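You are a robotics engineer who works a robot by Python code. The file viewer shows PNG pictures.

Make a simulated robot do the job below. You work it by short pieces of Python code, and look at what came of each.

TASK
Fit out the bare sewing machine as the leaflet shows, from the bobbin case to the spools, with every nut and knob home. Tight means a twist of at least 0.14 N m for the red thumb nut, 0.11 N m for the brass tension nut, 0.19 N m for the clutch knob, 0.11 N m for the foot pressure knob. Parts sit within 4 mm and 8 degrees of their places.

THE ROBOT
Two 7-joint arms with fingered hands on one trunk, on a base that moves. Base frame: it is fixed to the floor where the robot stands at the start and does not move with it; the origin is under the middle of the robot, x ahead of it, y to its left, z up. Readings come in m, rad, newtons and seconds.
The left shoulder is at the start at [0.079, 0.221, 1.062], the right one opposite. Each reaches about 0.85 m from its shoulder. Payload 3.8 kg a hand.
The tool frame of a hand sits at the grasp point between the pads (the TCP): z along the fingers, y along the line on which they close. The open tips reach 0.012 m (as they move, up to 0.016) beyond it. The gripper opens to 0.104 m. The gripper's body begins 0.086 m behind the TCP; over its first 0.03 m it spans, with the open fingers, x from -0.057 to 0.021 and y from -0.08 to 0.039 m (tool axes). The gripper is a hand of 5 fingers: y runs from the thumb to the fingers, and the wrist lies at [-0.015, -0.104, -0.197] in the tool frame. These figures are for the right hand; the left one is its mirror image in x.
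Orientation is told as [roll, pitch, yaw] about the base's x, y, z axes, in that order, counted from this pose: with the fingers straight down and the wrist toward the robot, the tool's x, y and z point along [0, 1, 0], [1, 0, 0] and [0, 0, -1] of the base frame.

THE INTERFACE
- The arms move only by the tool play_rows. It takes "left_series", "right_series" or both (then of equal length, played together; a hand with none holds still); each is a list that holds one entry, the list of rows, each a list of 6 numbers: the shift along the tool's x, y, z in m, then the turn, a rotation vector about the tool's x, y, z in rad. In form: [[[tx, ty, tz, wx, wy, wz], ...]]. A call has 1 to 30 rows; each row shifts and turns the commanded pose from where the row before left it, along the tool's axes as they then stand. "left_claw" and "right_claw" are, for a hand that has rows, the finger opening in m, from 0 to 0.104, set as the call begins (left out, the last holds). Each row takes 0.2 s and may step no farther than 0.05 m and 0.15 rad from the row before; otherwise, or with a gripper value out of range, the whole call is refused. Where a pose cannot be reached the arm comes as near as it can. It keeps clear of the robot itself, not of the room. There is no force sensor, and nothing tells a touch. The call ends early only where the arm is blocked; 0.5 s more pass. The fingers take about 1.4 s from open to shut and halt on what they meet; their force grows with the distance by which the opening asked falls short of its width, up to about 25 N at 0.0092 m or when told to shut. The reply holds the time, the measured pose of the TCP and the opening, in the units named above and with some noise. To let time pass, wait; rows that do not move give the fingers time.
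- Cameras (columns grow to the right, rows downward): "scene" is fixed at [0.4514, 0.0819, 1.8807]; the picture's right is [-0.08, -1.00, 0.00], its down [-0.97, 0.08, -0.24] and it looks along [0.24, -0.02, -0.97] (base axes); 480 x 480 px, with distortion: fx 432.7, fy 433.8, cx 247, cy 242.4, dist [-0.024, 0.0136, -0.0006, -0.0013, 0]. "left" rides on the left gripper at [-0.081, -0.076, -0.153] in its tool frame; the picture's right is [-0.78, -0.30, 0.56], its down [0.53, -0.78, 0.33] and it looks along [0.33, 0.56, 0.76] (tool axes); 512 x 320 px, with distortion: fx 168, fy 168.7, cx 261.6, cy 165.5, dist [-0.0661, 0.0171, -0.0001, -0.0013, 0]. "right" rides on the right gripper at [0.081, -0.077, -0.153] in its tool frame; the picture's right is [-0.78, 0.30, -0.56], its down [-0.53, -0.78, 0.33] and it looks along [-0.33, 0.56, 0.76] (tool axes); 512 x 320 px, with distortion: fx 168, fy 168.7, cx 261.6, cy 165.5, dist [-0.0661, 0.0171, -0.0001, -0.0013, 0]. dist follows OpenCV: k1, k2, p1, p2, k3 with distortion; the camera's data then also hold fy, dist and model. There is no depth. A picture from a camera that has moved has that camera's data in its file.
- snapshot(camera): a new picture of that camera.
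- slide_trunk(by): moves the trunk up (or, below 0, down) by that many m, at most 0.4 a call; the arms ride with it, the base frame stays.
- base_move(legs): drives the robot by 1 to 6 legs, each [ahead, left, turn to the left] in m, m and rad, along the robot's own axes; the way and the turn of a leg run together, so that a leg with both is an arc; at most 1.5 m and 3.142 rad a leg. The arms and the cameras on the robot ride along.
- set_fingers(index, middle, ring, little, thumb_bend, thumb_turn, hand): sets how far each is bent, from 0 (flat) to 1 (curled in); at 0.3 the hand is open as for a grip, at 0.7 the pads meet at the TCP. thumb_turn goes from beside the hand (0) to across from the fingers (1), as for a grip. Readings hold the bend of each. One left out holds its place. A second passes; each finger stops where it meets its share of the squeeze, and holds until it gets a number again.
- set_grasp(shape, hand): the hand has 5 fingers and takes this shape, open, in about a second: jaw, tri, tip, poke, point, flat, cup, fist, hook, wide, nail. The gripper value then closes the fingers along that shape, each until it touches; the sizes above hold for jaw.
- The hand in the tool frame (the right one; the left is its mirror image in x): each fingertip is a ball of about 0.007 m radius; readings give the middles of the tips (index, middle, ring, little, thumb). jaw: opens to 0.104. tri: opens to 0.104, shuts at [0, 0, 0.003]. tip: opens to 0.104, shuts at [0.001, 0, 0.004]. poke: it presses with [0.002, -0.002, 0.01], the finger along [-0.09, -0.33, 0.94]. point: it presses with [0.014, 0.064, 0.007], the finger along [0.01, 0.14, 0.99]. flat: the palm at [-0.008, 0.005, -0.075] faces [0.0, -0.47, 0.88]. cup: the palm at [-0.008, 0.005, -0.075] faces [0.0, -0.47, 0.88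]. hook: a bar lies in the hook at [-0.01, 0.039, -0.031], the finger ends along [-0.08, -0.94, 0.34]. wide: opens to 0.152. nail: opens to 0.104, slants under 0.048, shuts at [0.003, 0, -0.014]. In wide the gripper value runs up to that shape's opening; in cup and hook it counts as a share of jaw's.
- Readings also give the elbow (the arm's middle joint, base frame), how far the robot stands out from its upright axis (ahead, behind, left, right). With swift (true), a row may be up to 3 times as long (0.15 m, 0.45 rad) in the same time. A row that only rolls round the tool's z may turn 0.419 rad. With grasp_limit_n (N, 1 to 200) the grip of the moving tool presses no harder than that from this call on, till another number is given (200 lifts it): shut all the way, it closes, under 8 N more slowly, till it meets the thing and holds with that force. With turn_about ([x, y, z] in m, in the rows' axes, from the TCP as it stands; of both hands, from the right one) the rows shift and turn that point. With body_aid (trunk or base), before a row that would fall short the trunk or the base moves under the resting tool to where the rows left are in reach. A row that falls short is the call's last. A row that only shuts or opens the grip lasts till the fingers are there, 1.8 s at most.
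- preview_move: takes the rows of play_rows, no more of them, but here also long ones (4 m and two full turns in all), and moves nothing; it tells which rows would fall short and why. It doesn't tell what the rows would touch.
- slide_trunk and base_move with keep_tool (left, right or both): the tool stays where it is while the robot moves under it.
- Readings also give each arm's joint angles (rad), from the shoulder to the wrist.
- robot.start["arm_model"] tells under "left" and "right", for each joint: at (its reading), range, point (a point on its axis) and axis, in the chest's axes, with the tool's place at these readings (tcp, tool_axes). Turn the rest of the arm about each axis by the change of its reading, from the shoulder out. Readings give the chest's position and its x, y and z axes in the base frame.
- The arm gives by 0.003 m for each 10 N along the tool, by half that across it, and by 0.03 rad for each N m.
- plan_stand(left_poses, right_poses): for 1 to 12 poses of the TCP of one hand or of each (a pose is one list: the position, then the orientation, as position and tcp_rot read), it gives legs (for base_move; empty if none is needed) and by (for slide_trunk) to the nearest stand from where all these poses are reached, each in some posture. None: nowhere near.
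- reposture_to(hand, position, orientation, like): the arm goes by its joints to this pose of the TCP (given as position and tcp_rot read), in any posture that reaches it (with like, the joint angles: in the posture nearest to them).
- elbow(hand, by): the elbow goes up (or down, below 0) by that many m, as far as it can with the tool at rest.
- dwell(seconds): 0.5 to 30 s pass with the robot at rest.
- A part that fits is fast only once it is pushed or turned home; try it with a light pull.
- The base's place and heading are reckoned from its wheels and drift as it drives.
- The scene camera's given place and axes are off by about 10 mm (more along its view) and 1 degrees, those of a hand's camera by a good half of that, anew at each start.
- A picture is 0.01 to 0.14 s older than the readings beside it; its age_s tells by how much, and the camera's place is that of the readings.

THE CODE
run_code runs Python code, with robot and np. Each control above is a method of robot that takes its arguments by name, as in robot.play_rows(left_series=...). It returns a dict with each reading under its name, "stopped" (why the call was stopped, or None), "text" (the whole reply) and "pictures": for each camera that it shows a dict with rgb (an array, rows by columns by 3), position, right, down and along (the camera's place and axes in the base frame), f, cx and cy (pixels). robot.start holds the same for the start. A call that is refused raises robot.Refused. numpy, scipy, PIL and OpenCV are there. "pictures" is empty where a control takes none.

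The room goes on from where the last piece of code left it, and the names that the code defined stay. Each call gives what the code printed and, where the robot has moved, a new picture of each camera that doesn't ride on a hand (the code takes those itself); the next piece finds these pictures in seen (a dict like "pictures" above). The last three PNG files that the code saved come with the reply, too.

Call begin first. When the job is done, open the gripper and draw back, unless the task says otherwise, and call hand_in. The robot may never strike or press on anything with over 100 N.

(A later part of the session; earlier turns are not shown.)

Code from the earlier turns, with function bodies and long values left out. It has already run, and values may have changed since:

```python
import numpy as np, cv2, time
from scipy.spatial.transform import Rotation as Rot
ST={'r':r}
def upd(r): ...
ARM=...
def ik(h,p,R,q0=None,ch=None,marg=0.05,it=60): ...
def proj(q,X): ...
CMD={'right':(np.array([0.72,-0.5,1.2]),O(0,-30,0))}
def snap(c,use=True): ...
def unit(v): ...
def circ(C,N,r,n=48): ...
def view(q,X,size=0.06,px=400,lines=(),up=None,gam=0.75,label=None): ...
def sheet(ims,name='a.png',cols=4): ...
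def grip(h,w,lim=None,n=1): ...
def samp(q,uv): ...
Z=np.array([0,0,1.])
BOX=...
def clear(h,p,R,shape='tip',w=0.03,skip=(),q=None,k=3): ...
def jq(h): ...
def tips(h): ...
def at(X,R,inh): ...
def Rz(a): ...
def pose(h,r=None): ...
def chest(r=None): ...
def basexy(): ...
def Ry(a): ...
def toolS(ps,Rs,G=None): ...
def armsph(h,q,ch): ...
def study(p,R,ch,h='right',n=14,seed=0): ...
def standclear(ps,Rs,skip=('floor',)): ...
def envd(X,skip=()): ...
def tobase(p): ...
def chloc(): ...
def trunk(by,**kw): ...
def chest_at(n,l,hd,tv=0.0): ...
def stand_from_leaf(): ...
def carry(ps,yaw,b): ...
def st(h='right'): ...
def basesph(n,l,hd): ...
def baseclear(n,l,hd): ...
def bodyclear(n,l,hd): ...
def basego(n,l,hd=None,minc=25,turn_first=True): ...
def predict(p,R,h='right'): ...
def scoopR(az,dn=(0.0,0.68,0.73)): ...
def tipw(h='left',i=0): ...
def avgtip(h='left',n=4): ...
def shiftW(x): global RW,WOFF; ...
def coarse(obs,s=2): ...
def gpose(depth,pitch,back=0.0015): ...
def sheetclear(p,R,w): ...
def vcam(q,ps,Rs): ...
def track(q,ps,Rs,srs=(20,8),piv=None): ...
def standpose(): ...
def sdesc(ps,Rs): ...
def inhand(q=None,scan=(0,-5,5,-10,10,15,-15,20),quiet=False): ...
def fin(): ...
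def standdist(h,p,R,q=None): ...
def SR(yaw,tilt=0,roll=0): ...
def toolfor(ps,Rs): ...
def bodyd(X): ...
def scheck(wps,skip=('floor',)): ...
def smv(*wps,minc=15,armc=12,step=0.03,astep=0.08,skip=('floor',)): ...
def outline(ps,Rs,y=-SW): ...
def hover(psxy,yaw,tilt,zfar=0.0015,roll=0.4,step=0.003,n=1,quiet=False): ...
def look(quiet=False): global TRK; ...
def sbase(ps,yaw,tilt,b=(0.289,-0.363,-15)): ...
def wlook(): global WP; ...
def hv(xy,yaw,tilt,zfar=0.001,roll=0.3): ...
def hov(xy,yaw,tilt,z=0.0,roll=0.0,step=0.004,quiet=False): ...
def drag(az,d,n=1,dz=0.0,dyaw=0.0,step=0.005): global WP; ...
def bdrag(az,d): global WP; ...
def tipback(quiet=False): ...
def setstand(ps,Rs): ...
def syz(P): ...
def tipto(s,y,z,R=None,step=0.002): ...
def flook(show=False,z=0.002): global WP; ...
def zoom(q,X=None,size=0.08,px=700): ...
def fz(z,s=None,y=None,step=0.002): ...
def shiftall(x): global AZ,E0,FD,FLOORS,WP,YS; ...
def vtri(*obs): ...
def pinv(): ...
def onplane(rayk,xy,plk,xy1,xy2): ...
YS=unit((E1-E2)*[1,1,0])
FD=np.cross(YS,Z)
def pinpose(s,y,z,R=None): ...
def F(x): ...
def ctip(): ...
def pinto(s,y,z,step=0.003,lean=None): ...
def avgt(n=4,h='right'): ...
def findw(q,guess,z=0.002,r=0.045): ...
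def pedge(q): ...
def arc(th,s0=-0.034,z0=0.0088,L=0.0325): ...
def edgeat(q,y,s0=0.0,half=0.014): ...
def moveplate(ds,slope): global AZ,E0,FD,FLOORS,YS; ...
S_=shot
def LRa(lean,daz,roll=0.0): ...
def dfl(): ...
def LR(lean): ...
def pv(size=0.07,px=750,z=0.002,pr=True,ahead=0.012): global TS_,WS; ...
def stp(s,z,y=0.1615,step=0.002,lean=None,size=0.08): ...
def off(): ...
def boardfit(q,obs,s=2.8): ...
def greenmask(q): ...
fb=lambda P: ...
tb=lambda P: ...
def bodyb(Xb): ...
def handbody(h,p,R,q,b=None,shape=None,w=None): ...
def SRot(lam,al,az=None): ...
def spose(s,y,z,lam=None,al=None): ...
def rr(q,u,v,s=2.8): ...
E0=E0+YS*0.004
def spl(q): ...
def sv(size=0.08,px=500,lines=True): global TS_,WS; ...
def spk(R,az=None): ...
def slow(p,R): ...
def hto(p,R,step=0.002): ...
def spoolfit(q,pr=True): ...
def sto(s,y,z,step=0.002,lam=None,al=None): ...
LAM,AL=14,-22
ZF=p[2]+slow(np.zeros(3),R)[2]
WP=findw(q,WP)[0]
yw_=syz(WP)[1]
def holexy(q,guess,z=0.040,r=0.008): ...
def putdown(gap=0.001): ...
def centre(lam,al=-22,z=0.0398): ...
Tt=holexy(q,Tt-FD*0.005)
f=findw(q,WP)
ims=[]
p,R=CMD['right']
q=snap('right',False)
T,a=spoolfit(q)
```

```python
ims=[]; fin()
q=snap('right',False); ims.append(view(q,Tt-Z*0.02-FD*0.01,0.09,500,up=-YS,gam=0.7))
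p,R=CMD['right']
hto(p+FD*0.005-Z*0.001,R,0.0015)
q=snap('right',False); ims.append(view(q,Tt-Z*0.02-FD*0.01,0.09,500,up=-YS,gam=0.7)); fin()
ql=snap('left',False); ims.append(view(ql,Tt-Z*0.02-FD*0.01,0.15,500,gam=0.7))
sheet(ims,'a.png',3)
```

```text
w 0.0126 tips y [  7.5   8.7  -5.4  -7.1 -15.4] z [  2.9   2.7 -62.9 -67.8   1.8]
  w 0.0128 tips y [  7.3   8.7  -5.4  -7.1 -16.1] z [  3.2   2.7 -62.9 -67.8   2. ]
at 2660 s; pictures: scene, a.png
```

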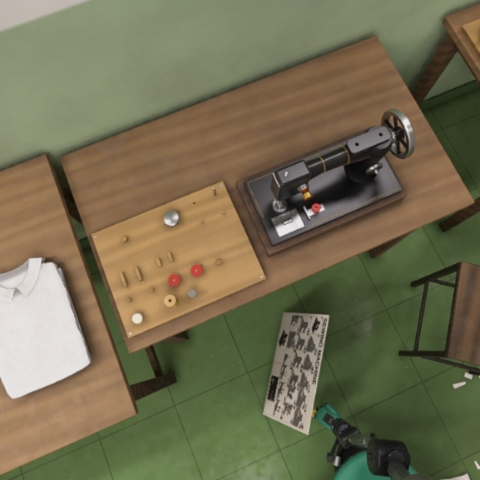

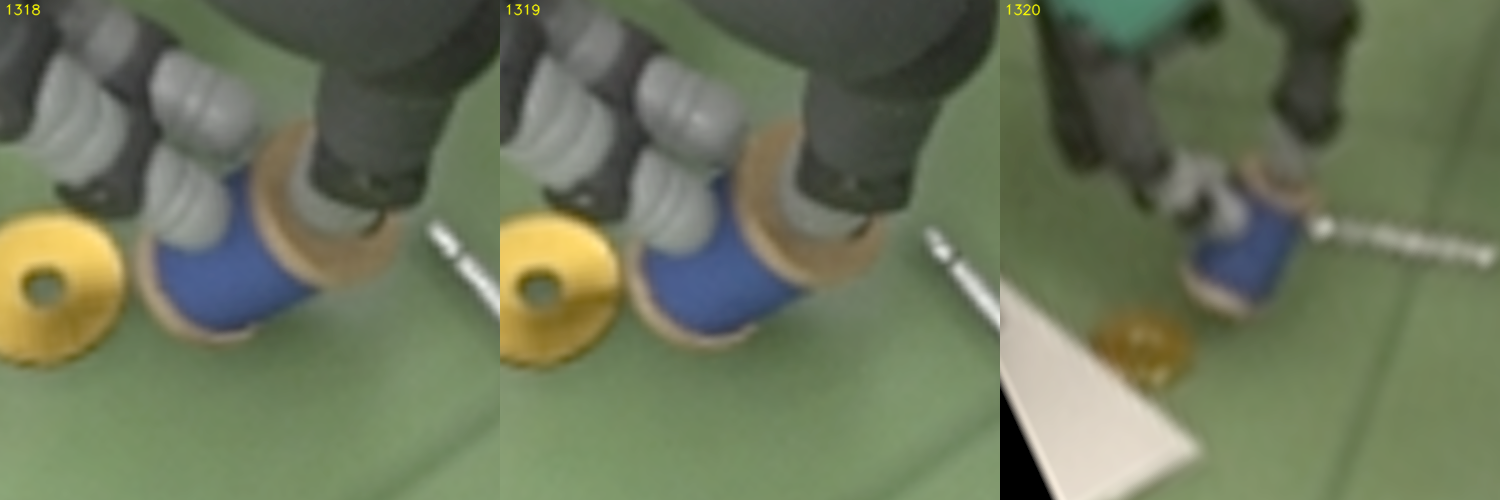

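```python
from scipy.optimize import least_squares
q=S_(1319); ql=S_(1320)
print(q['tips'], syz(q['vp'])*1e3)
Tp=np.array(q['tips'])[[0,1,4]]; R,p=q['vR'],q['vp']
def cylL(T,a): return [circ(T,a,0.0143),circ(T,a,0.0035),circ(T+a*0.036,a,0.0143),circ(T+a*0.04,a,0.0143)]
def res(x):
    a=unit([x[0],x[1],1]); T=Tp[2]+a*0.0065
    return [np.linalg.norm(np.cross(Tp[i]-T,a))-0.0195 for i in (0,1)]
x_=least_squares(res,[0.1,0.8]).x; a=unit([x_[0],x_[1],1]); T=Tp[2]+a*0.0065
Tw,aw=p+R@T,R@a; print(a,syz(Tw)*1e3,np.degrees(np.arcsin([aw@FD,aw@YS])), 'low',(Tw+aw*0.04)[2]-0.013*np.sqrt(1-aw[2]**2))
ims=[view(q,Tw+aw*0.02,0.08,600,cylL(Tw,aw),up=-YS,gam=0.7),view(ql,Tw+aw*0.02,0.12,600,cylL(Tw,aw),gam=0.7)]
sheet(ims,'a.png',2)
```

```text
[[ 0.0088  0.0073  0.0032]
 [-0.0089  0.0087  0.0027]
 [-0.0253 -0.0054 -0.0629]
 [-0.0361 -0.0071 -0.0678]
 [-0.0011 -0.0161  0.002 ]] [-51.177  164.0102  44.2699]
[-0.0177  0.6673  0.7446] [-63.8745 167.3089  40.4602] [ 24.0569 -15.5457] low -0.0007989075448047523
at 2660 s; pictures: a.png
```

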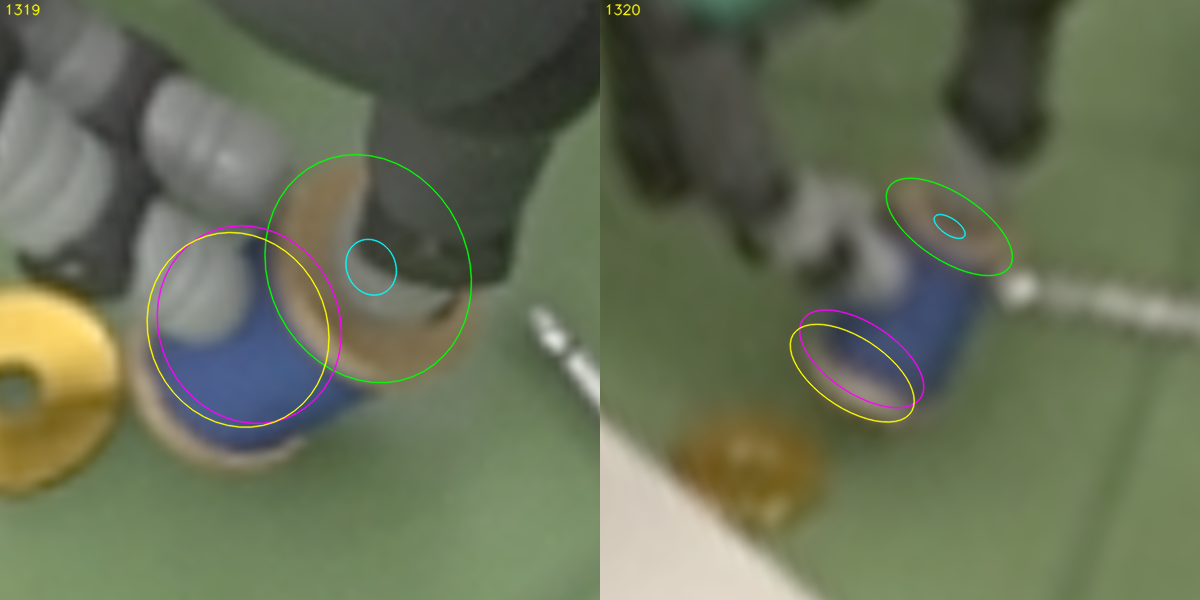

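```python
p,R=CMD['right']; aw2=unit(FD*0.42-YS*0.19-Z*0.88)
u=unit(-Z-aw2*(-Z@aw2)); Pv=Tw+aw2*0.04+u*0.013; print(syz(Pv)*1e3)
ax=unit(np.cross(aw2,-Z))
W=[]
for k,(ang,back) in enumerate([(0,0.004),(4,0.008),(8,0.012),(12,0.014),(16,0.014)]):
    Q_=Rot.from_rotvec(ax*np.radians(ang)).as_matrix(); p1=Pv+Q_@(p-Pv)-FD*back+Z*0.0005; R1=Q_@R; W.append((p1,R1))
    print(ang,(syz(p1)*1e3).round(1),clear('right',p1,R1,'tri',0.013),handbody('right',p1,R1,jq('right')))
```

```text
[-57.4554 164.405   -1.005 ]
0 [-54.4 165.6  41.7] [(26.9, 'floor', 'index'), (28.7, 'gus1', 'mid'), (37.1, 'plate', 'index')] (10, 'cam')
4 [-55.8 164.4  41.2] [(25.5, 'floor', 'index'), (26.8, 'gus1', 'mid'), (36.2, 'plate', 'index')] (22, 'cam')
8 [-57.1 163.3  40.5] [(24.0, 'floor', 'index'), (25.1, 'gus1', 'mid'), (35.3, 'plate', 'index')] (25, 'arm')
12 [-56.6 162.1  39.6] [(21.8, 'gus1', 'mid'), (22.3, 'floor', 'index'), (32.9, 'plate', 'index')] (25, 'arm')
16 [-54.  160.9  38.4] [(13.8, 'gus1', 'mid'), (20.5, 'floor', 'index'), (29.1, 'plate', 'index')] (25, 'arm')
at 2660 s; pictures: none, as the robot has not moved
```

```python
ims=[]
for k in range(4):
    hto(*W[k],0.0015)
    if k in (1,3):
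        q=snap('right',False); ims.append(view(q,Tt-Z*0.02-FD*0.012,0.09,500,up=-YS,gam=0.7)); fin()
ql=snap('left',False); ims.append(view(ql,Tt-Z*0.02-FD*0.01,0.15,500,gam=0.7))
sheet(ims,'a.png',3)
```

```text
w 0.0124 tips y [  7.9   8.7  -5.4  -7.1 -14.9] z [  2.8   2.7 -62.9 -67.8   1.3]
  w 0.0125 tips y [  6.1   7.5  -5.4  -7.1 -17.4] z [  2.5   3.7 -62.9 -67.8   2.4]
at 2664 s; pictures: scene, a.png
```

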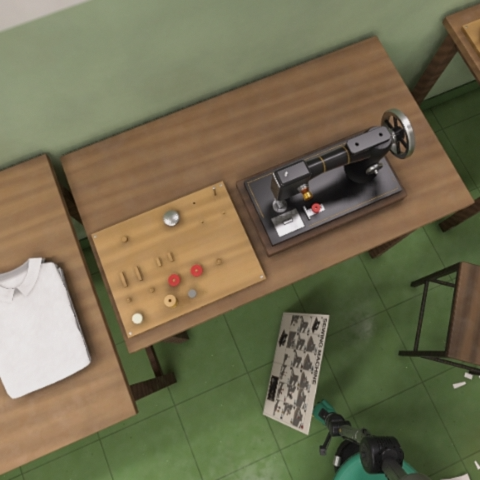

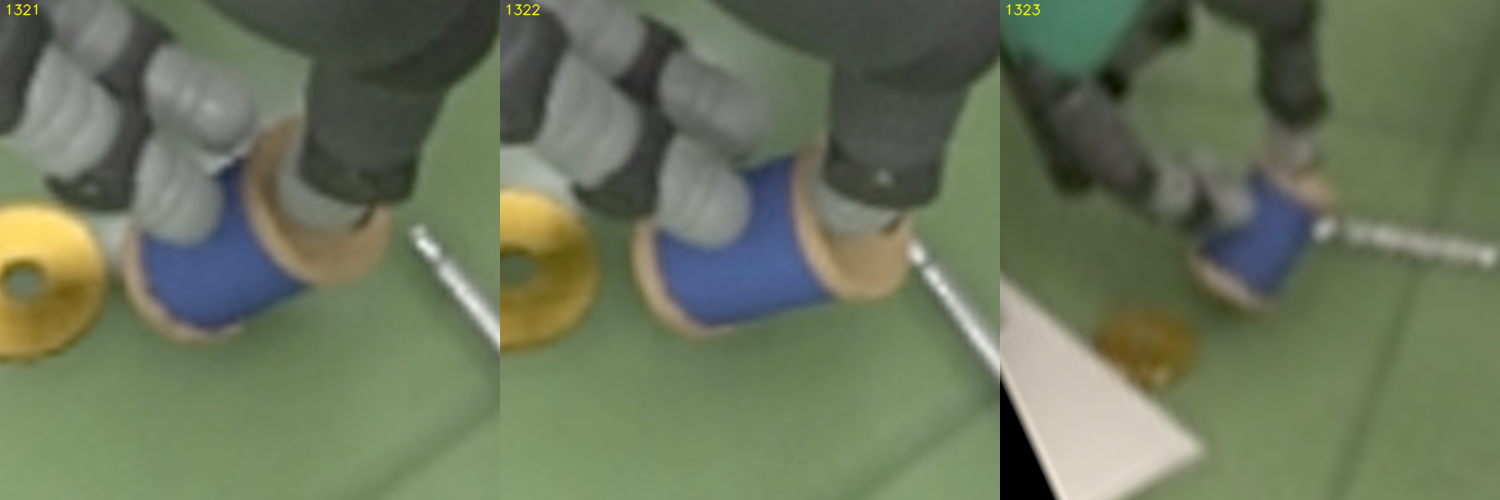

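```python
ims=[]
p,R=CMD['right']
for d,dz in [(0.006,0.001),(0.012,0.0015)]:
    hto(p+FD*d+Z*dz,R,0.0015)
    q=snap('right',False); ims.append(view(q,Tt-Z*0.02-FD*0.012,0.09,500,up=-YS,gam=0.7)); fin(); print(syz(q['vp'])*1e3,clear('right',*CMD['right'],'tri',0.013))
ql=snap('left',False); ims.append(view(ql,Tt-Z*0.02-FD*0.01,0.15,500,gam=0.7))
sheet(ims,'a.png',3); print({k:v for k,v in ST['r'].items() if 'bend' in k})
```

```text
w 0.0127 tips y [  7.6   7.5  -5.4  -7.1 -15.9] z [  3.    3.7 -62.9 -67.8   2.5]
[-49.0931 160.0848  44.5976] [(17.1, 'gus1', 'mid'), (23.3, 'floor', 'index'), (30.2, 'plate', 'index')]
  w 0.012 tips y [  5.3   7.5  -5.4  -7.1 -14.4] z [  2.9   3.7 -62.9 -67.8   2.5]
[-43.7864 160.2755  44.3836] [(12.6, 'gus1', 'mid'), (23.8, 'floor', 'index'), (27.4, 'plate', 'index')]
{'left_bend': [0.68, 0.93, 0.95, 0.96, 0.69, 1.0], 'right_bend': [0.71, 0.7, 1.0, 1.0, 0.63, 1.0]}
at 2666 s; pictures: scene, a.png
```

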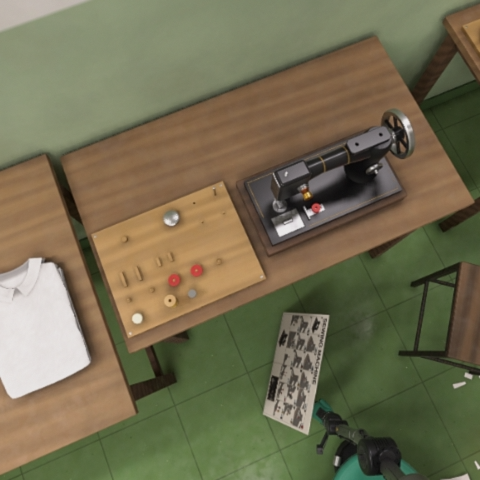

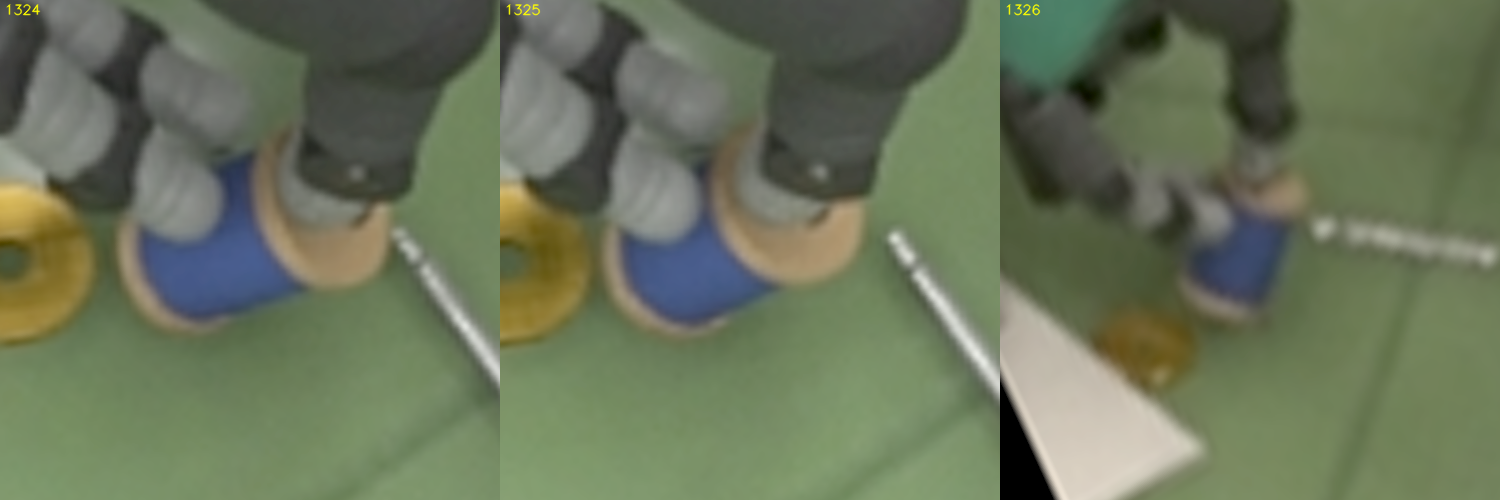

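```python
ims=[]
upd(robot.set_fingers(index=0.55,middle=0.55,hand='right')); fin()
q=snap('right',False); ims.append(view(q,Tt-Z*0.02-FD*0.005,0.09,500,up=-YS,gam=0.7))
p,R=CMD['right']; th=tips('right')[4]; Pth=p+R@th
R1=SRot(16,-22); hto(at(Pth+FD*0.004+Z*0.0005,R1,th),R1,0.002)
q=snap('right',False); ims.append(view(q,Tt-Z*0.02-FD*0.005,0.09,500,up=-YS,gam=0.7))
hto(CMD['right'][0]+Z*0.006,R1,0.001); upd(robot.dwell(seconds=0.5))
q=snap('right',False); ims.append(view(q,Tt-Z*0.02-FD*0.005,0.09,500,up=-YS,gam=0.7)); print(syz(q['vp'])*1e3)
sheet(ims,'a.png',3)
```

```text
w 0.0125 tips y [ 12.2  14.6  -5.4  -7.1 -14.4] z [  3.3   2.4 -62.9 -67.8   2.5]
[-40.4809 161.0483  53.4136]
at 2672 s; pictures: scene, a.png
```

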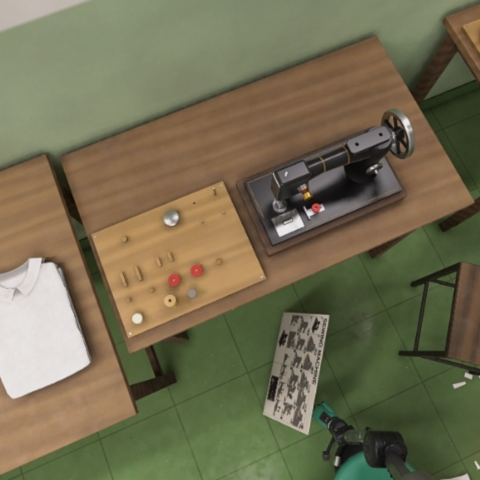

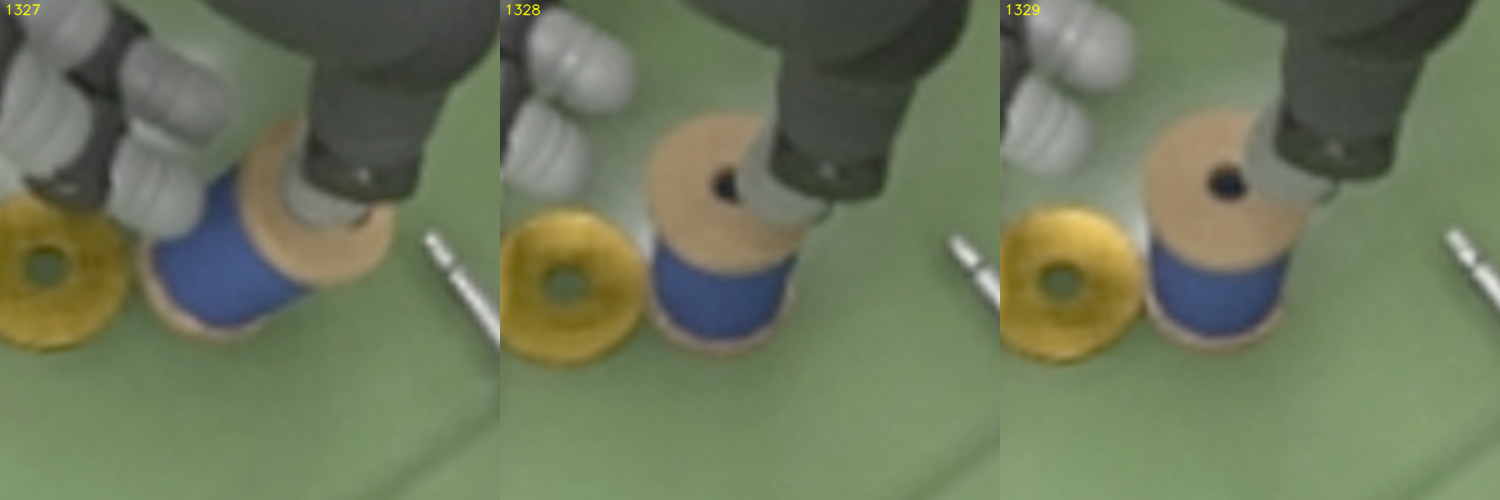

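```python
q=snap('right',False); Tt=holexy(q,E0+FD*(-0.045)+YS*0.165); print(syz(Tt)*1e3); f=findw(q,WP); print(syz(f[0])*1e3,pedge(q)*1e3)
X,a,N,pts=armsph('right',jq('right'),chest()); b=basexy(); print(b)
for P in pts: print(P.round(3),((P-[b[0],b[1],0])@Rz(b[2])).round(3))
print(ARM['right'] if 'right' in ARM else ARM)
print({k:(np.round(v[0],3),np.round(v[1],3)) for k,v in BOX.items()})
```

```text
[-44.9368 164.0585  40.    ]
[-15.4066 165.4297   2.    ] [ 0.125 -1.     0.   ]
(np.float64(-0.31357172938386546), np.float64(-0.24194662363579844), np.float64(0.812657267326059))
[-0.097 -0.235  0.871] [ 0.154 -0.152  0.871]
[-0.047 -0.282  0.871] [ 0.154 -0.221  0.871]
[-0.008 -0.293  0.793] [ 0.173 -0.257  0.793]
[ 0.061 -0.304  0.599] [ 0.212 -0.315  0.599]
[ 0.076 -0.299  0.491] [ 0.226 -0.323  0.491]
[ 0.055 -0.261  0.272] [ 0.239 -0.281  0.272]
[ 0.075 -0.255  0.222] [ 0.258 -0.291  0.222]
{'at': array([ 2.274 ,  0.4276, -1.0448,  1.4362, -1.8193,  1.982 , -2.2307]), 'rng': array([[-1.1519,  2.9671],
       [-0.4014,  2.5656],
       [-2.5656,  2.5656],
       [ 0.0349,  2.5133],
       [-2.8623,  2.8623],
       [-2.0071,  2.0071],
       [-3.002 ,  3.002 ]]), 'pt': array([[ 0.0396, -0.1522,  0.0002],
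       [ 0.0396, -0.2212,  0.0002],
       [ 0.1004, -0.2575,  0.0517],
       [ 0.2407, -0.319 ,  0.1903],
       [ 0.2657, -0.2583,  0.2773],
       [ 0.2751, -0.0968,  0.4309],
       [ 0.3179, -0.0968,  0.3963]]), 'ax': array([[ 0.    , -1.    , -0.0001],
       [ 0.6469,  0.0001, -0.7625],
       [ 0.6939, -0.4147,  0.5887],
       [-0.7182, -0.457 ,  0.5247],
       [ 0.0422,  0.7241,  0.6884],
       [-0.4965,  0.6131, -0.6145],
       [ 0.7779,  0.0001, -0.6284]]), 'tcp': array([ 0.4244, -0.0818,  0.2649]), 'R': array([[-0.    ,  0.97  ,  0.2431],
       [ 1.    , -0.    ,  0.0001],
       [ 0.0001,  0.2431, -0.97  ]])}
{'head': (array([ 0.739, -0.352,  0.878]), array([ 0.785, -0.277,  0.984])), 'top': (array([ 0.741, -0.549,  0.965]), array([ 0.779, -0.453,  0.992])), 'bed': (array([ 0.661, -0.6  ,  0.76 ]), array([ 0.862, -0.232,  0.816])), 'plinth': (array([ 0.648, -0.613,  0.76 ]), array([ 0.875, -0.219,  0.797])), 'board': (array([ 0.597, -0.187,  0.76 ]), array([0.885, 0.187, 0.774])), 'table': (array([ 0.565, -0.81 ,  0.72 ]), array([1.15, 0.2 , 0.76])), 'fence': (array([ 0.683, -0.345,  0.816]), array([ 0.718, -0.342,  0.832])), 'gbody': (array([ 0.692, -0.392,  0.816]), array([ 0.709, -0.343,  0.82 ])), 'railA': (array([0.721, 0.142, 0.76 ]), array([0.763, 0.15 , 0.79 ])), 'railB': (array([0.721, 0.103, 0.76 ]), array([0.763, 0.111, 0.79 ])), 'railC': (array([0.733, 0.046, 0.76 ]), array([0.759, 0.054, 0.786])), 'railD': (array([0.733, 0.014, 0.76 ]), array([0.759, 0.023, 0.786])), 'side': (array([0.4  , 0.244, 0.7  ]), array([1.15, 1.97, 0.83])), 'shelfU': (array([-0.42 ,  1.885,  0.52 ]), array([0.49, 2.32, 1.9 ])), 'shelfB': (array([-0.42,  1.89,  0.  ]), array([0.49, 2.32, 0.1 ])), 'shelfL1': (array([-0.42 ,  1.885,  0.   ]), array([-0.37,  1.94,  0.55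])), 'shelfL2': (array([0.42, 1.8 , 0.  ]), array([0.52, 1.95, 0.7 ])), 'drawers': (array([-1.42,  1.92,  0.  ]), array([-0.61,  2.35,  0.95])), 'legFR': (array([ 0.584, -0.775,  0.   ]), array([ 0.629, -0.731,  0.73 ])), 'legBR': (array([ 1.066, -0.779,  0.   ]), array([ 1.113, -0.737,  0.73 ])), 'railR': (array([ 0.6  , -0.768,  0.158]), array([ 1.1  , -0.741,  0.21 ])), 'legFL': (array([0.595, 0.13 , 0.   ]), array([0.645, 0.18 , 0.73 ])), 'sideleg': (array([0.465, 0.236, 0.   ]), array([0.525, 0.29 , 0.73 ])), 'tableR': (array([ 0.52, -2.2 ,  0.66]), array([ 1.15 , -1.055,  0.95 ])), 'legR2': (array([ 0.56 , -1.127,  0.   ]), array([ 0.606, -1.083,  0.73 ])), 'railR2': (array([ 0.6  , -1.122,  0.155]), array([ 1.1  , -1.092,  0.215])), 'wall': (array([ 1.145, -3.   ,  0.   ]), array([1.3, 3. , 2.5])), 'floor': (array([-3. , -3. , -0.1]), array([3., 3., 0.])), 'apron': (array([ 0.584, -0.775,  0.6  ]), array([1.113, 0.18 , 0.73 ])), 'apronR': (array([ 0.56, -2.2 ,  0.58]), array([ 1.11 , -1.083,  0.72 ])), 'redstool': (array([-0.8 , -1.15,  0.  ]), array([-0.39 , -0.735,  0.47 ]))}
at 2672 s; pictures: none, as the robot has not moved
```

```python
upd(robot.dwell(seconds=0.5)); fin(); print(ST['r']['right_bend'])
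for al in (-22,-10,0,10):
    out=[]
    for th in (0,30,60,90,110):
        R=SRot(14,al); K=E0+FD*(-0.03*np.cos(np.radians(th)))+YS*0.1654+Z*0.03*np.sin(np.radians(th)); top=K-FD*0.013+Z*0.037
        p=top-R@np.array([0,0.009,-0.001]); qq,e=ik('right',p,R)
        out.append((th,clear('right',p,R,'tri',0.045,skip=('floor',),k=1),handbody('right',p,R,qq),round(e*1e3,1),round(qq[3],2)))
    print(al,out)
```

```text
w 0.0261 tips y [ 25.8  26.3  -5.4  -7.1 -14. ] z [  4.1   3.8 -62.9 -67.8   2.4]
[0.55, 0.55, 1.0, 1.0, 0.62, 1.0]
@functools.lru_cache(None)
-22 [(0, [(20.0, 'gus1', 'mid')], (11, 'cam'), np.float64(0.2), np.float64(0.27)), (30, [(20.4, 'gus1', 'mid')], (14, 'cam'), np.float64(0.0), np.float64(0.63)), (60, [(15.8, 'gus1', 'mid')], (23, 'wrist'), np.float64(0.0), np.float64(0.76)), (90, [(11.9, 'gus1', 'mid')], (32, 'wrist'), np.float64(0.1), np.float64(0.78)), (110, [(8.2, 'gus1', 'ring')], (38, 'wrist'), np.float64(0.1), np.float64(0.74))]
-10 [(0, [(23.3, 'gus1', 'mid')], (1, 'cam'), np.float64(1.8), np.float64(0.28)), (30, [(23.5, 'gus1', 'mid')], (4, 'cam'), np.float64(0.0), np.float64(0.6)), (60, [(20.5, 'gus1', 'mid')], (13, 'cam'), np.float64(0.2), np.float64(0.74)), (90, [(11.4, 'gus1', 'little')], (25, 'cam'), np.float64(0.0), np.float64(0.76)), (110, [(1.1, 'gus1', 'little')], (33, 'cam'), np.float64(0.0), np.float64(0.72))]
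0 [(0, [(23.4, 'gus1', 'little')], (-3, 'cam'), np.float64(9.4), np.float64(0.43)), (30, [(24.0, 'gus1', 'little')], (1, 'cam'), np.float64(0.0), np.float64(0.55)), (60, [(16.7, 'gus1', 'little')], (9, 'cam'), np.float64(0.1), np.float64(0.69)), (90, [(3.5, 'gus1', 'little')], (21, 'cam'), np.float64(0.1), np.float64(0.72)), (110, [(-6.9, 'gus1', 'little')], (29, 'cam'), np.float64(0.2), np.float64(0.68))]
10 [(0, [(16.3, 'gus1', 'little')], (1, 'cam'), np.float64(20.4), np.float64(0.54)), (30, [(16.9, 'gus1', 'little')], (3, 'cam'), np.float64(9.8), np.float64(0.61)), (60, [(9.7, 'gus1', 'little')], (10, 'cam'), np.float64(3.1), np.float64(0.66)), (90, [(-2.7, 'gus1', 'little')], (21, 'cam'), np.float64(1.8), np.float64(0.67)), (110, [(-10.3, 'gus1', 'palm')], (30, 'cam'), np.float64(4.0), np.float64(0.65))]
at 2672 s; pictures: scene
```

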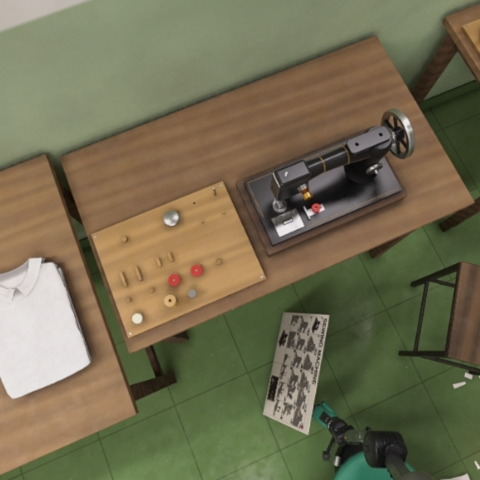

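```python
ims=[]
R=SRot(15,-22); hto(CMD['right'][0]+Z*0.004,R,0.003)
grip('right',0.03,200)
upd(robot.set_fingers(index=0.42,middle=0.42,thumb_bend=0.68,hand='right')); upd(robot.dwell(seconds=0.5)); fin()
th=tips('right')[4].copy(); th[0]=-0.0003
fh=unit((R@[0,1,0])*[1,1,0]); OFF=np.array([-0.0003,-0.0012,0.0020])
def thumbat(gap,z,R=R): return at(np.r_[(Tt-fh*(0.020+gap))[:2],z],R,th)
hto(thumbat(0.004,0.056)-OFF,R,0.004); q=snap('right',False); print(syz(q['vp']+q['vR']@th)*1e3,(q['vp']-thumbat(0.004,0.056))*1e3)
L=lambda:[circ(Tt,Z,0.0143),circ(Tt,Z,0.0035),circ(Tt-Z*0.036,Z,0.0124),circ(Tt-Z*0.04,Z,0.0143)]
ims.append(view(q,Tt-Z*0.02,0.09,500,L(),up=-YS,gam=0.7))
hto(thumbat(0.004,0.037)-OFF,R,0.003); q=snap('right',False); print(syz(q['vp']+q['vR']@th)*1e3,(q['vp']-thumbat(0.004,0.037))*1e3,jq('right'),handbody('right',*CMD['right'],jq('right')),ST['r']['stopped'])
ims.append(view(q,Tt-Z*0.02,0.09,500,L(),up=-YS,gam=0.7)); print(syz(holexy(q,Tt))*1e3,syz(Tt)*1e3)
ql=snap('left',False); ims.append(view(ql,Tt-Z*0.01,0.15,500,gam=0.7))
sheet(ims,'a.png',3)
```

```text
w 0.0398 tips y [ 42.3  43.7  -7.2  -7.5 -11.1] z [  4.    4.6 -56.4 -62.3   2.9]
[-66.5828 173.2562  55.715 ] [ 0.3465  0.3593 -0.3241]
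[-66.7205 172.7512  38.8051] [ 0.6727 -0.0544  1.7669] [ 0.703  0.29  -1.855  0.4   -0.553 -0.422  2.609] (9, 'cam') None
[-45.4243 163.9217  40.    ] [-44.9368 164.0585  40.    ]
at 2678 s; pictures: scene, a.png
```

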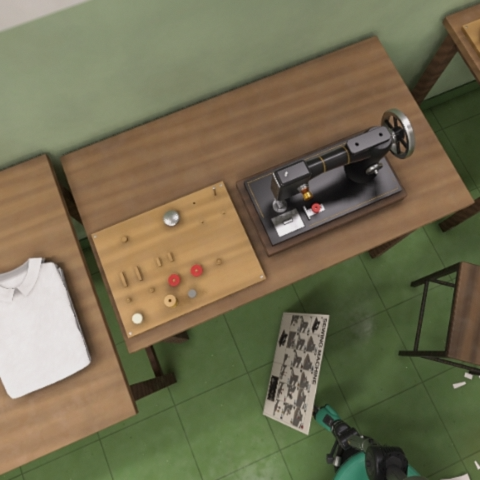

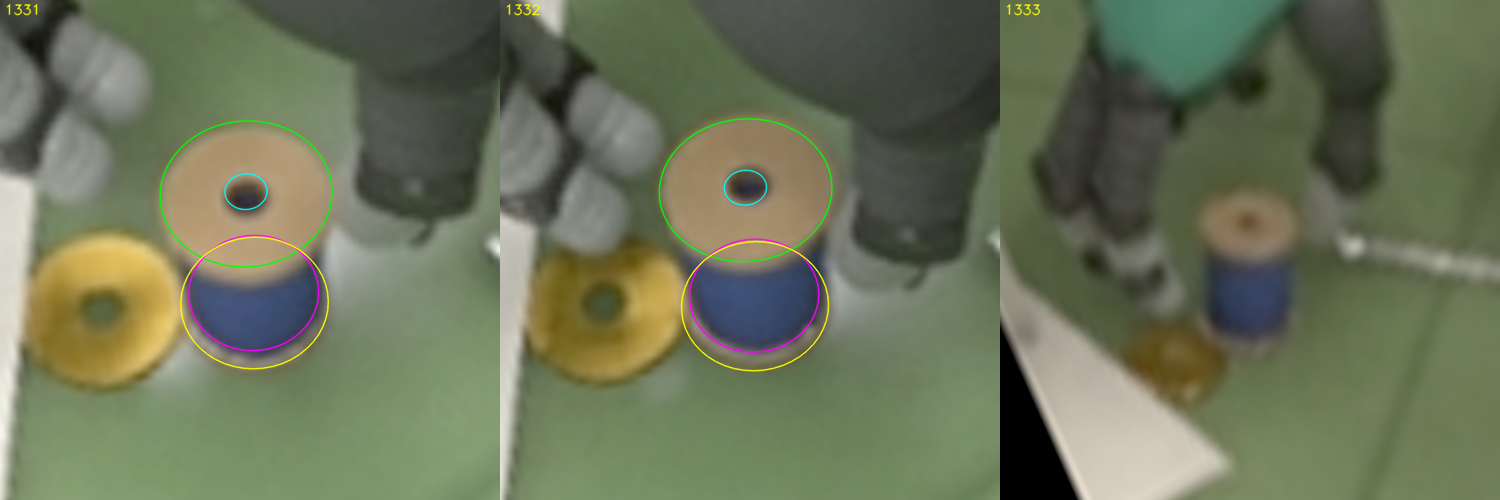

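```python
ims=[]
Tt=holexy(q,Tt)
p,R=CMD['right']; e=thumbat(0.0003,0.0372)-q['vp']; hto(p+e,R,0.001)
q=snap('right',False); print(syz(q['vp']+q['vR']@th)*1e3,(q['vp']-thumbat(0.0003,0.0372))*1e3,jq('right'),ST['r']['stopped'],syz(holexy(q,Tt))*1e3)
ims.append(view(q,Tt-Z*0.02,0.08,500,L(),up=-YS,gam=0.7))
upd(robot.set_fingers(index=0.53,middle=0.53,hand='right')); fin()
upd(robot.play_rows(right_series=[[[0,0,0,0,0,0]]],grasp_limit_n=10.0)); fin()
q=snap('right',False); ims.append(view(q,Tt-Z*0.02,0.08,500,L(),up=-YS,gam=0.7))
upd(robot.set_fingers(index=0.70,middle=0.70,hand='right')); fin(); print(ST['r']['right_bend'])
q=snap('right',False); ims.append(view(q,Tt-Z*0.02,0.08,500,L(),up=-YS,gam=0.7)); print(syz(holexy(q,Tt))*1e3)
sheet(ims,'a.png',3)
```

```text
[-63.9714 171.7564  36.1594] [ 0.1094  0.1419 -1.0725] [ 0.691  0.218 -1.897  0.264 -0.6   -0.37   2.709] None [-44.3812 163.9898  40.    ]
  w 0.0266 tips y [ 29.6  28.7  -7.2  -7.5 -11.1] z [  3.9   3.8 -56.4 -62.3   2.9]
  w 0.0266 tips y [ 29.6  28.7  -7.2  -7.5 -11.1] z [  3.9   3.8 -56.4 -62.3   2.9]
  w 0.0227 tips y [ 26.9  26.2  -7.2  -7.5 -10.5] z [  7.4   7.8 -56.4 -62.3   3. ]
[0.52, 0.53, 0.95, 0.96, 0.68, 1.0]
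[-45.5815 161.7885  40.    ]
at 2682 s; pictures: scene, a.png
```

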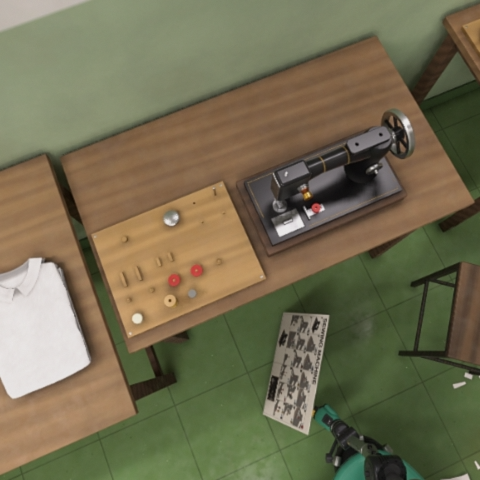

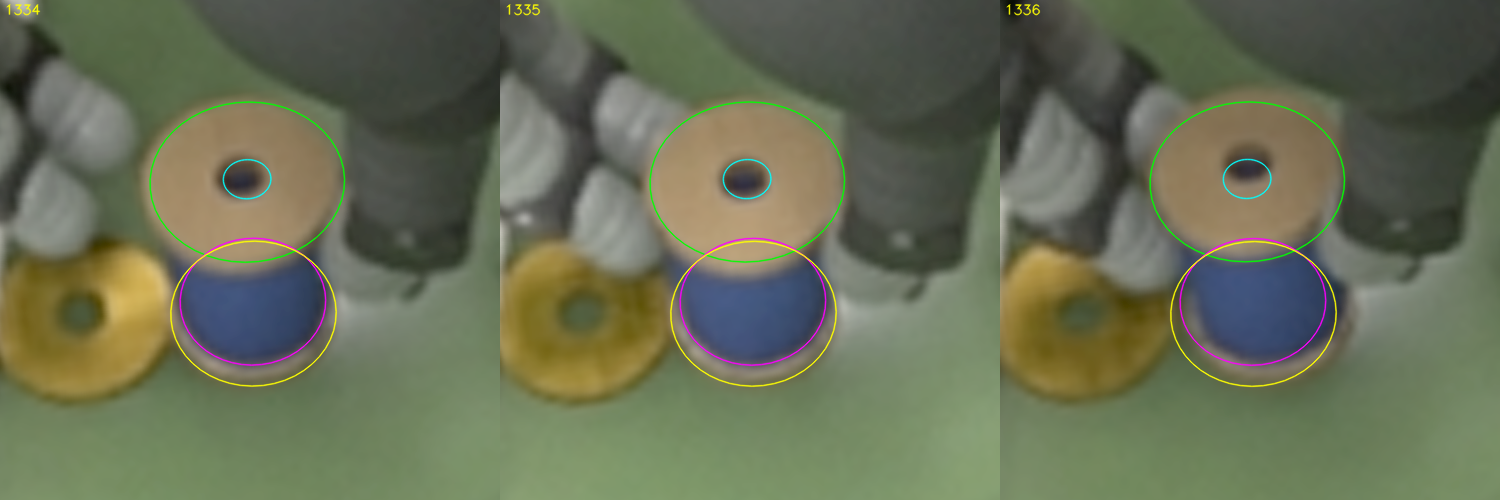

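```python
def spoolfit2(q,T0,pr=True):
    R,p=q['vR'],q['vp']; c=R.T@(q['position']-p)
    g=np.mgrid[-0.007:0.007:0.00025,-0.007:0.007:0.00025].reshape(2,-1).T; P=T0+np.c_[g,g[:,1]*-0.2]
    v=samp(q,proj(q,p+P@R.T))[:,0]; w=np.clip(np.percentile(v,70)*0.6-v,0,None); i=v.argmin(); w=w*(np.linalg.norm(P-P[i],axis=1)<0.005); T=(P*w[:,None]).sum(0)/w.sum()
    th=np.radians(np.arange(-85,21,5)); u=np.c_[np.cos(th),np.sin(th),0*th]; f=lambda v:np.clip((v[...,2]-v[...,0])/(v[...,2]+v[...,0]+5),-0.1,0.3)
    A=np.array([unit([ax,ay,1]) for ax in np.arange(-0.25,0.36,0.01) for ay in np.arange(-0.2,0.45,0.01)])
    uu=u[None]-(A@u.T)[...,None]*A[:,None]; uu/=np.linalg.norm(uu,axis=2)[...,None]; C=(T+A*0.036)[:,None]
    S=lambda r:f(samp(q,proj(q,p+(C+uu*r).reshape(-1,3)@R.T).reshape(len(A),-1,2)))
    sc=(S(0.0112)-S(0.0138)).sum(1); k=sc.argmax(); a=A[k]; dd=R@a
    if pr: print('  spool top',(T*1e3).round(1),'axis',a.round(3),'trailing %.1f side %.1f'%(np.degrees(np.arcsin(-dd@FD)),np.degrees(np.arcsin(dd@YS))),'sc %.1f'%sc[k],'low z %.1f'%(1e3*((p+R@(T+a*0.04))[2]-0.013*np.sqrt(1-dd[2]**2))))
    return T,a
ims=[]
q=S_(1335); T0=q['vR'].T@(holexy(q,Tt)-q['vp']); spoolfit2(q,T0)
q=S_(1336); T0=q['vR'].T@(holexy(q,Tt,0.0412)-q['vp']); SP_T,SPA=spoolfit2(q,T0); ims.append(view(q,Tt-Z*0.02,0.08,500,spl(q),up=-YS,gam=0.7))
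p,R=CMD['right']; hto(p+Z*0.004-FD*0.002,R,0.002); fin()
q=snap('right',False); SP_T,SPA=spoolfit2(q,SP_T); ims.append(view(q,Tt-Z*0.02,0.08,500,spl(q),up=-YS,gam=0.7))
upd(robot.dwell(seconds=2)); fin()
q=snap('right',False); SP_T,SPA=spoolfit2(q,SP_T); ims.append(view(q,Tt-Z*0.02,0.08,500,spl(q),up=-YS,gam=0.7))
sheet(ims,'a.png',3)
```

```text
spool top [-1.   7.9 -5.8] axis [0.068 0.233 0.97 ] trailing 1.3 side -1.6 sc 8.4 low z -0.4
  spool top [-3.   7.5 -6. ] axis [0.118 0.157 0.981] trailing 4.3 side 2.4 sc 8.7 low z 0.2
  w 0.0219 tips y [26.9 27.1 -7.2 -7.5 -9.4] z [  7.4   8.9 -56.4 -62.3   3.5]
  spool top [-3.2  9.  -6.3] axis [0.138 0.089 0.986] trailing 7.5 side 5.0 sc 8.6 low z 4.0
  w 0.0219 tips y [26.9 27.1 -7.2 -7.5 -9.4] z [  7.4   8.9 -56.4 -62.3   3.5]
  spool top [-3.2  9.  -6.3] axis [0.138 0.089 0.986] trailing 7.5 side 5.1 sc 8.6 low z 4.0
at 2685 s; pictures: scene, a.png
```

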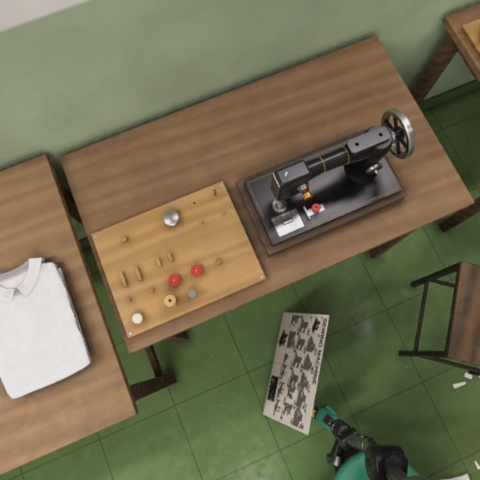

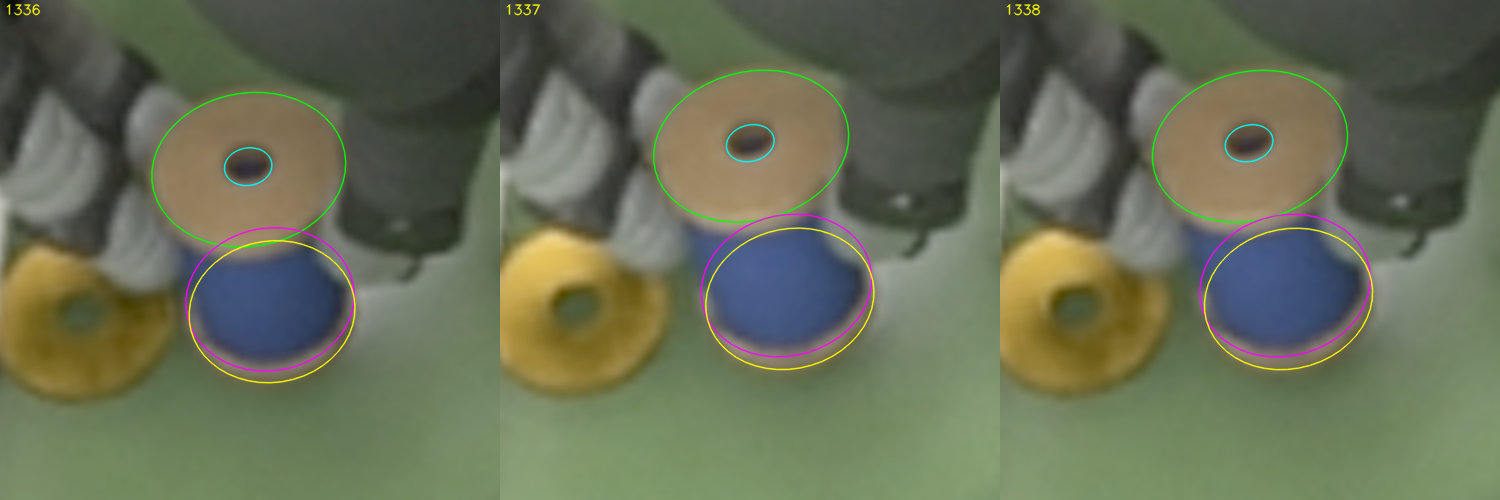

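```python
def SR2(tr,sd,al):
    "tool rotation with the spool trailing tr, side sd (deg), hand yaw al"
    a=unit(-FD*np.tan(np.radians(tr))+YS*np.tan(np.radians(sd))-Z); f=Rz(np.radians(al))@FD
    A=np.c_[SPA,unit(np.array([0,1.,0])-SPA*SPA[1])]; B=np.c_[a,unit(f-a*(a@f))]
    A=np.c_[A,np.cross(A[:,0],A[:,1])]; B=np.c_[B,np.cross(B[:,0],B[:,1])]; return B@A.T
def spose(s,y,z,R):
    p=at(E0+FD*s+YS*y,R,spk(R)); p[2]=z-slow(np.zeros(3),R)[2]; return p
X,a_,N,pts=armsph('right',jq('right'),chest()); SHO=pts[1]; WRT=CMD['right'][1].T@(pts[5]-pose('right')[0]); print(SHO,WRT)
q=S_(1334); print('L at 1334',np.linalg.norm(q['vp']+q['vR']@WRT-SHO))
for tr in (2,4,6,8):
  for sd in (-3,0,3,6):
    out=[]
    for al in (-10,-22,-34,-46):
        R=SR2(tr,sd,al); p=spose(-0.030,0.1654,0.0005,R); L_=np.linalg.norm(p+R@WRT-SHO); qq,e=ik('right',p+Z*0.006,R)
        out.append('%d: L%.1f b%d g%d'%(al,L_*1e3,handbody('right',p,R,qq)[0],clear('right',p,R,'tri',0.045,skip=('floor','plate'),k=1)[0][0]))
    print(tr,sd,out)
```

```text
[-0.047 -0.283  0.871] [-0.013  -0.1054 -0.1983]
L at 1334 0.6224327100378569
2 -3 ['-10: L630.3 b-32 g32', '-22: L631.1 b-22 g27', '-34: L632.9 b-28 g24', '-46: L635.7 b-25 g25']
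2 0 ['-10: L629.6 b-26 g29', '-22: L629.1 b-12 g24', '-34: L629.7 b-18 g22', '-46: L631.5 b-18 g22']
2 3 ['-10: L629.1 b-20 g27', '-22: L627.2 b-4 g22', '-34: L626.7 b-8 g20', '-46: L627.6 b-9 g19']
2 6 ['-10: L629.3 b-14 g24', '-22: L626.1 b2 g19', '-34: L624.4 b3 g18', '-46: L624.3 b1 g17']
4 -3 ['-10: L627.7 b-27 g31', '-22: L629.0 b-17 g26', '-34: L631.4 b-23 g23', '-46: L634.9 b-18 g24']
4 0 ['-10: L626.9 b-21 g28', '-22: L626.8 b-7 g23', '-34: L628.1 b-13 g20', '-46: L630.7 b-11 g21']
4 3 ['-10: L626.6 b-14 g25', '-22: L625.1 b1 g20', '-34: L625.2 b-2 g18', '-46: L626.9 b-3 g18']
4 6 ['-10: L626.9 b-8 g23', '-22: L624.1 b7 g18', '-34: L623.1 b8 g16', '-46: L623.7 b7 g15']
6 -3 ['-10: L625.5 b-21 g30', '-22: L627.2 b-12 g24', '-34: L630.3 b-16 g21', '-46: L634.5 b-12 g22']
6 0 ['-10: L624.6 b-15 g27', '-22: L625.0 b-2 g21', '-34: L626.9 b-7 g19', '-46: L630.2 b-4 g20']
6 3 ['-10: L624.4 b-9 g24', '-22: L623.4 b7 g19', '-34: L624.1 b3 g16', '-46: L626.5 b4 g17']
6 6 ['-10: L624.9 b-2 g22', '-22: L622.5 b13 g16', '-34: L622.0 b13 g14', '-46: L623.5 b12 g14']
8 -3 ['-10: L623.7 b-16 g28', '-22: L625.9 b-7 g23', '-34: L629.5 b-9 g20', '-46: L634.5 b-5 g20']
8 0 ['-10: L622.8 b-10 g26', '-22: L623.6 b3 g20', '-34: L626.1 b-1 g17', '-46: L630.2 b3 g18']
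8 3 ['-10: L622.6 b-3 g24', '-22: L622.0 b14 g17', '-34: L623.4 b8 g15', '-46: L626.6 b11 g16']
8 6 ['-10: L623.2 b3 g21', '-22: L621.3 b19 g15', '-34: L621.4 b19 g12', '-46: L623.6 b19 g13']
at 2685 s; pictures: none, as the robot has not moved
```

```python
ims=[]
def look2(size=0.08,px=500):
    global SP_T,SPA,KR
    q=snap('right',False); T,a=spoolfit2(q,SP_T); SP_T,SPA=T,a
    K=q['vp']+q['vR']@spk(q['vR']); f=findw(q,WP); e=pedge(q); KR=np.r_[syz(K)[:2],slow(q['vp'],q['vR'])[2]]
    print(q['id'],'K',(syz(K)*1e3).round(1),'low %.1f'%(KR[2]*1e3),'washer',None if f is None else (syz(f[0])[:2]*1e3).round(1),'plate %.1f'%(e[0]*1e3),'q4 %.2f'%jq('right')[3],'tips',(tips('right')[[0,1,4],1]*1e3).round(1))
    ims.append(view(q,E0+FD*(-0.028)+YS*0.165+Z*0.012,size,px,spl(q),up=-YS,gam=0.7)); return q
def kto(s,y,z,step=0.001):
    "nudge so that the reading of the edge point goes to (s,y,z)"
    p,R=CMD['right']; d=np.array([s,y,z])-KR; hto(p+FD*d[0]+YS*d[1]+Z*d[2],R,step)
R=SR2(6.8,5.5,-25); hto(spose(-0.035,0.1654,0.004,R)-OFF,R,0.002); look2()
kto(-0.0325,0.1654,0.0016); look2()
kto(-0.0315,0.1654,0.0007); look2()
sheet(ims,'a.png',3)
```

```text
spool top [-3.2  9.  -6.3] axis [0.138 0.089 0.986] trailing 6.9 side 5.5 sc 8.6 low z 5.4
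1339 K [-33.5 164.5   5.9] low 5.4 washer [-15.8 165.1] plate -0.1 q4 0.45 tips [26.9 27.1 -9.4]
  spool top [-3.3  9.  -6.3] axis [0.138 0.089 0.986] trailing 6.9 side 5.5 sc 8.6 low z 0.9
1340 K [-32.3 165.2   1.4] low 0.9 washer [-15.  165.7] plate 0.6 q4 0.33 tips [26.9 27.1 -9.4]
  spool top [-4.6  9.8 -6.5] axis [0.148 0.01  0.989] trailing 10.8 side 7.9 sc 8.6 low z 0.6
1341 K [-33.4 166.2   1.2] low 0.6 washer [-14.6 166. ] plate 0.9 q4 0.31 tips [25.8 27.1 -6.9]
at 2688 s; pictures: scene, a.png
```

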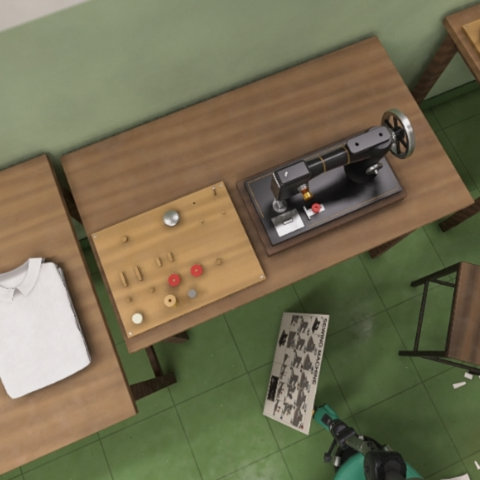

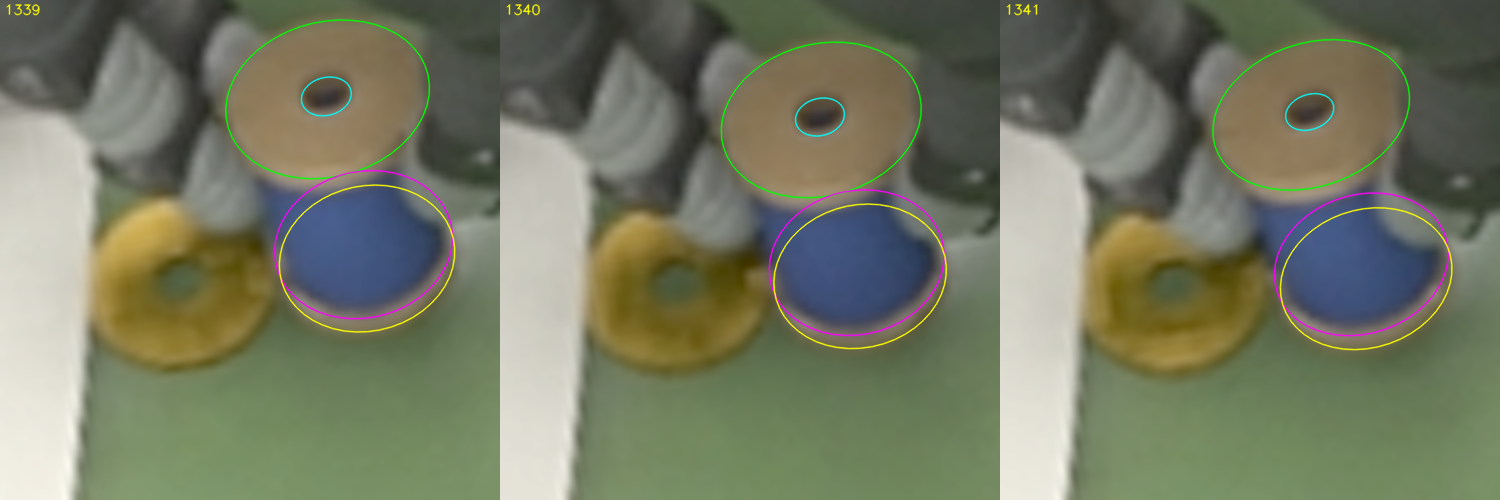

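```python
ims=[]
p,R=CMD['right']; hto(p+Z*0.0008,R,0.001); look2()
kto(-0.0308,0.1658,0.0012); look2()
p,R=CMD['right']; hto(p+FD*0.0012,R,0.0006); look2()
sheet(ims,'a.png',3)
```

```text
spool top [-4.8  4.5 -5.4] axis [0.109 0.03  0.994] trailing 10.7 side 5.3 sc 8.6 low z 1.9
1342 K [-39.9 165.3   2.1] low 1.9 washer [-15.8 165.1] plate -0.1 q4 0.34 tips [ 21.9  23.2 -12.9]
  spool top [-1.4  1.  -4.7] axis [-0.099 -0.109  0.989] trailing 22.9 side -2.4 sc 8.7 low z 1.6
1343 K [-40.9 165.    1.6] low 1.6 washer [-15.1 165. ] plate 0.9 q4 0.30 tips [ 16.3  18.9 -15.1]
  spool top [-0.5  3.1 -5.1] axis [-0.108 -0.147  0.983] trailing 25.1 side -2.0 sc 8.5 low z 1.3
1344 K [-39.7 165.    1.3] low 1.3 washer [-15.7 165.8] plate 0.1 q4 0.26 tips [ 17.   19.6 -12.1]
at 2692 s; pictures: scene, a.png
```

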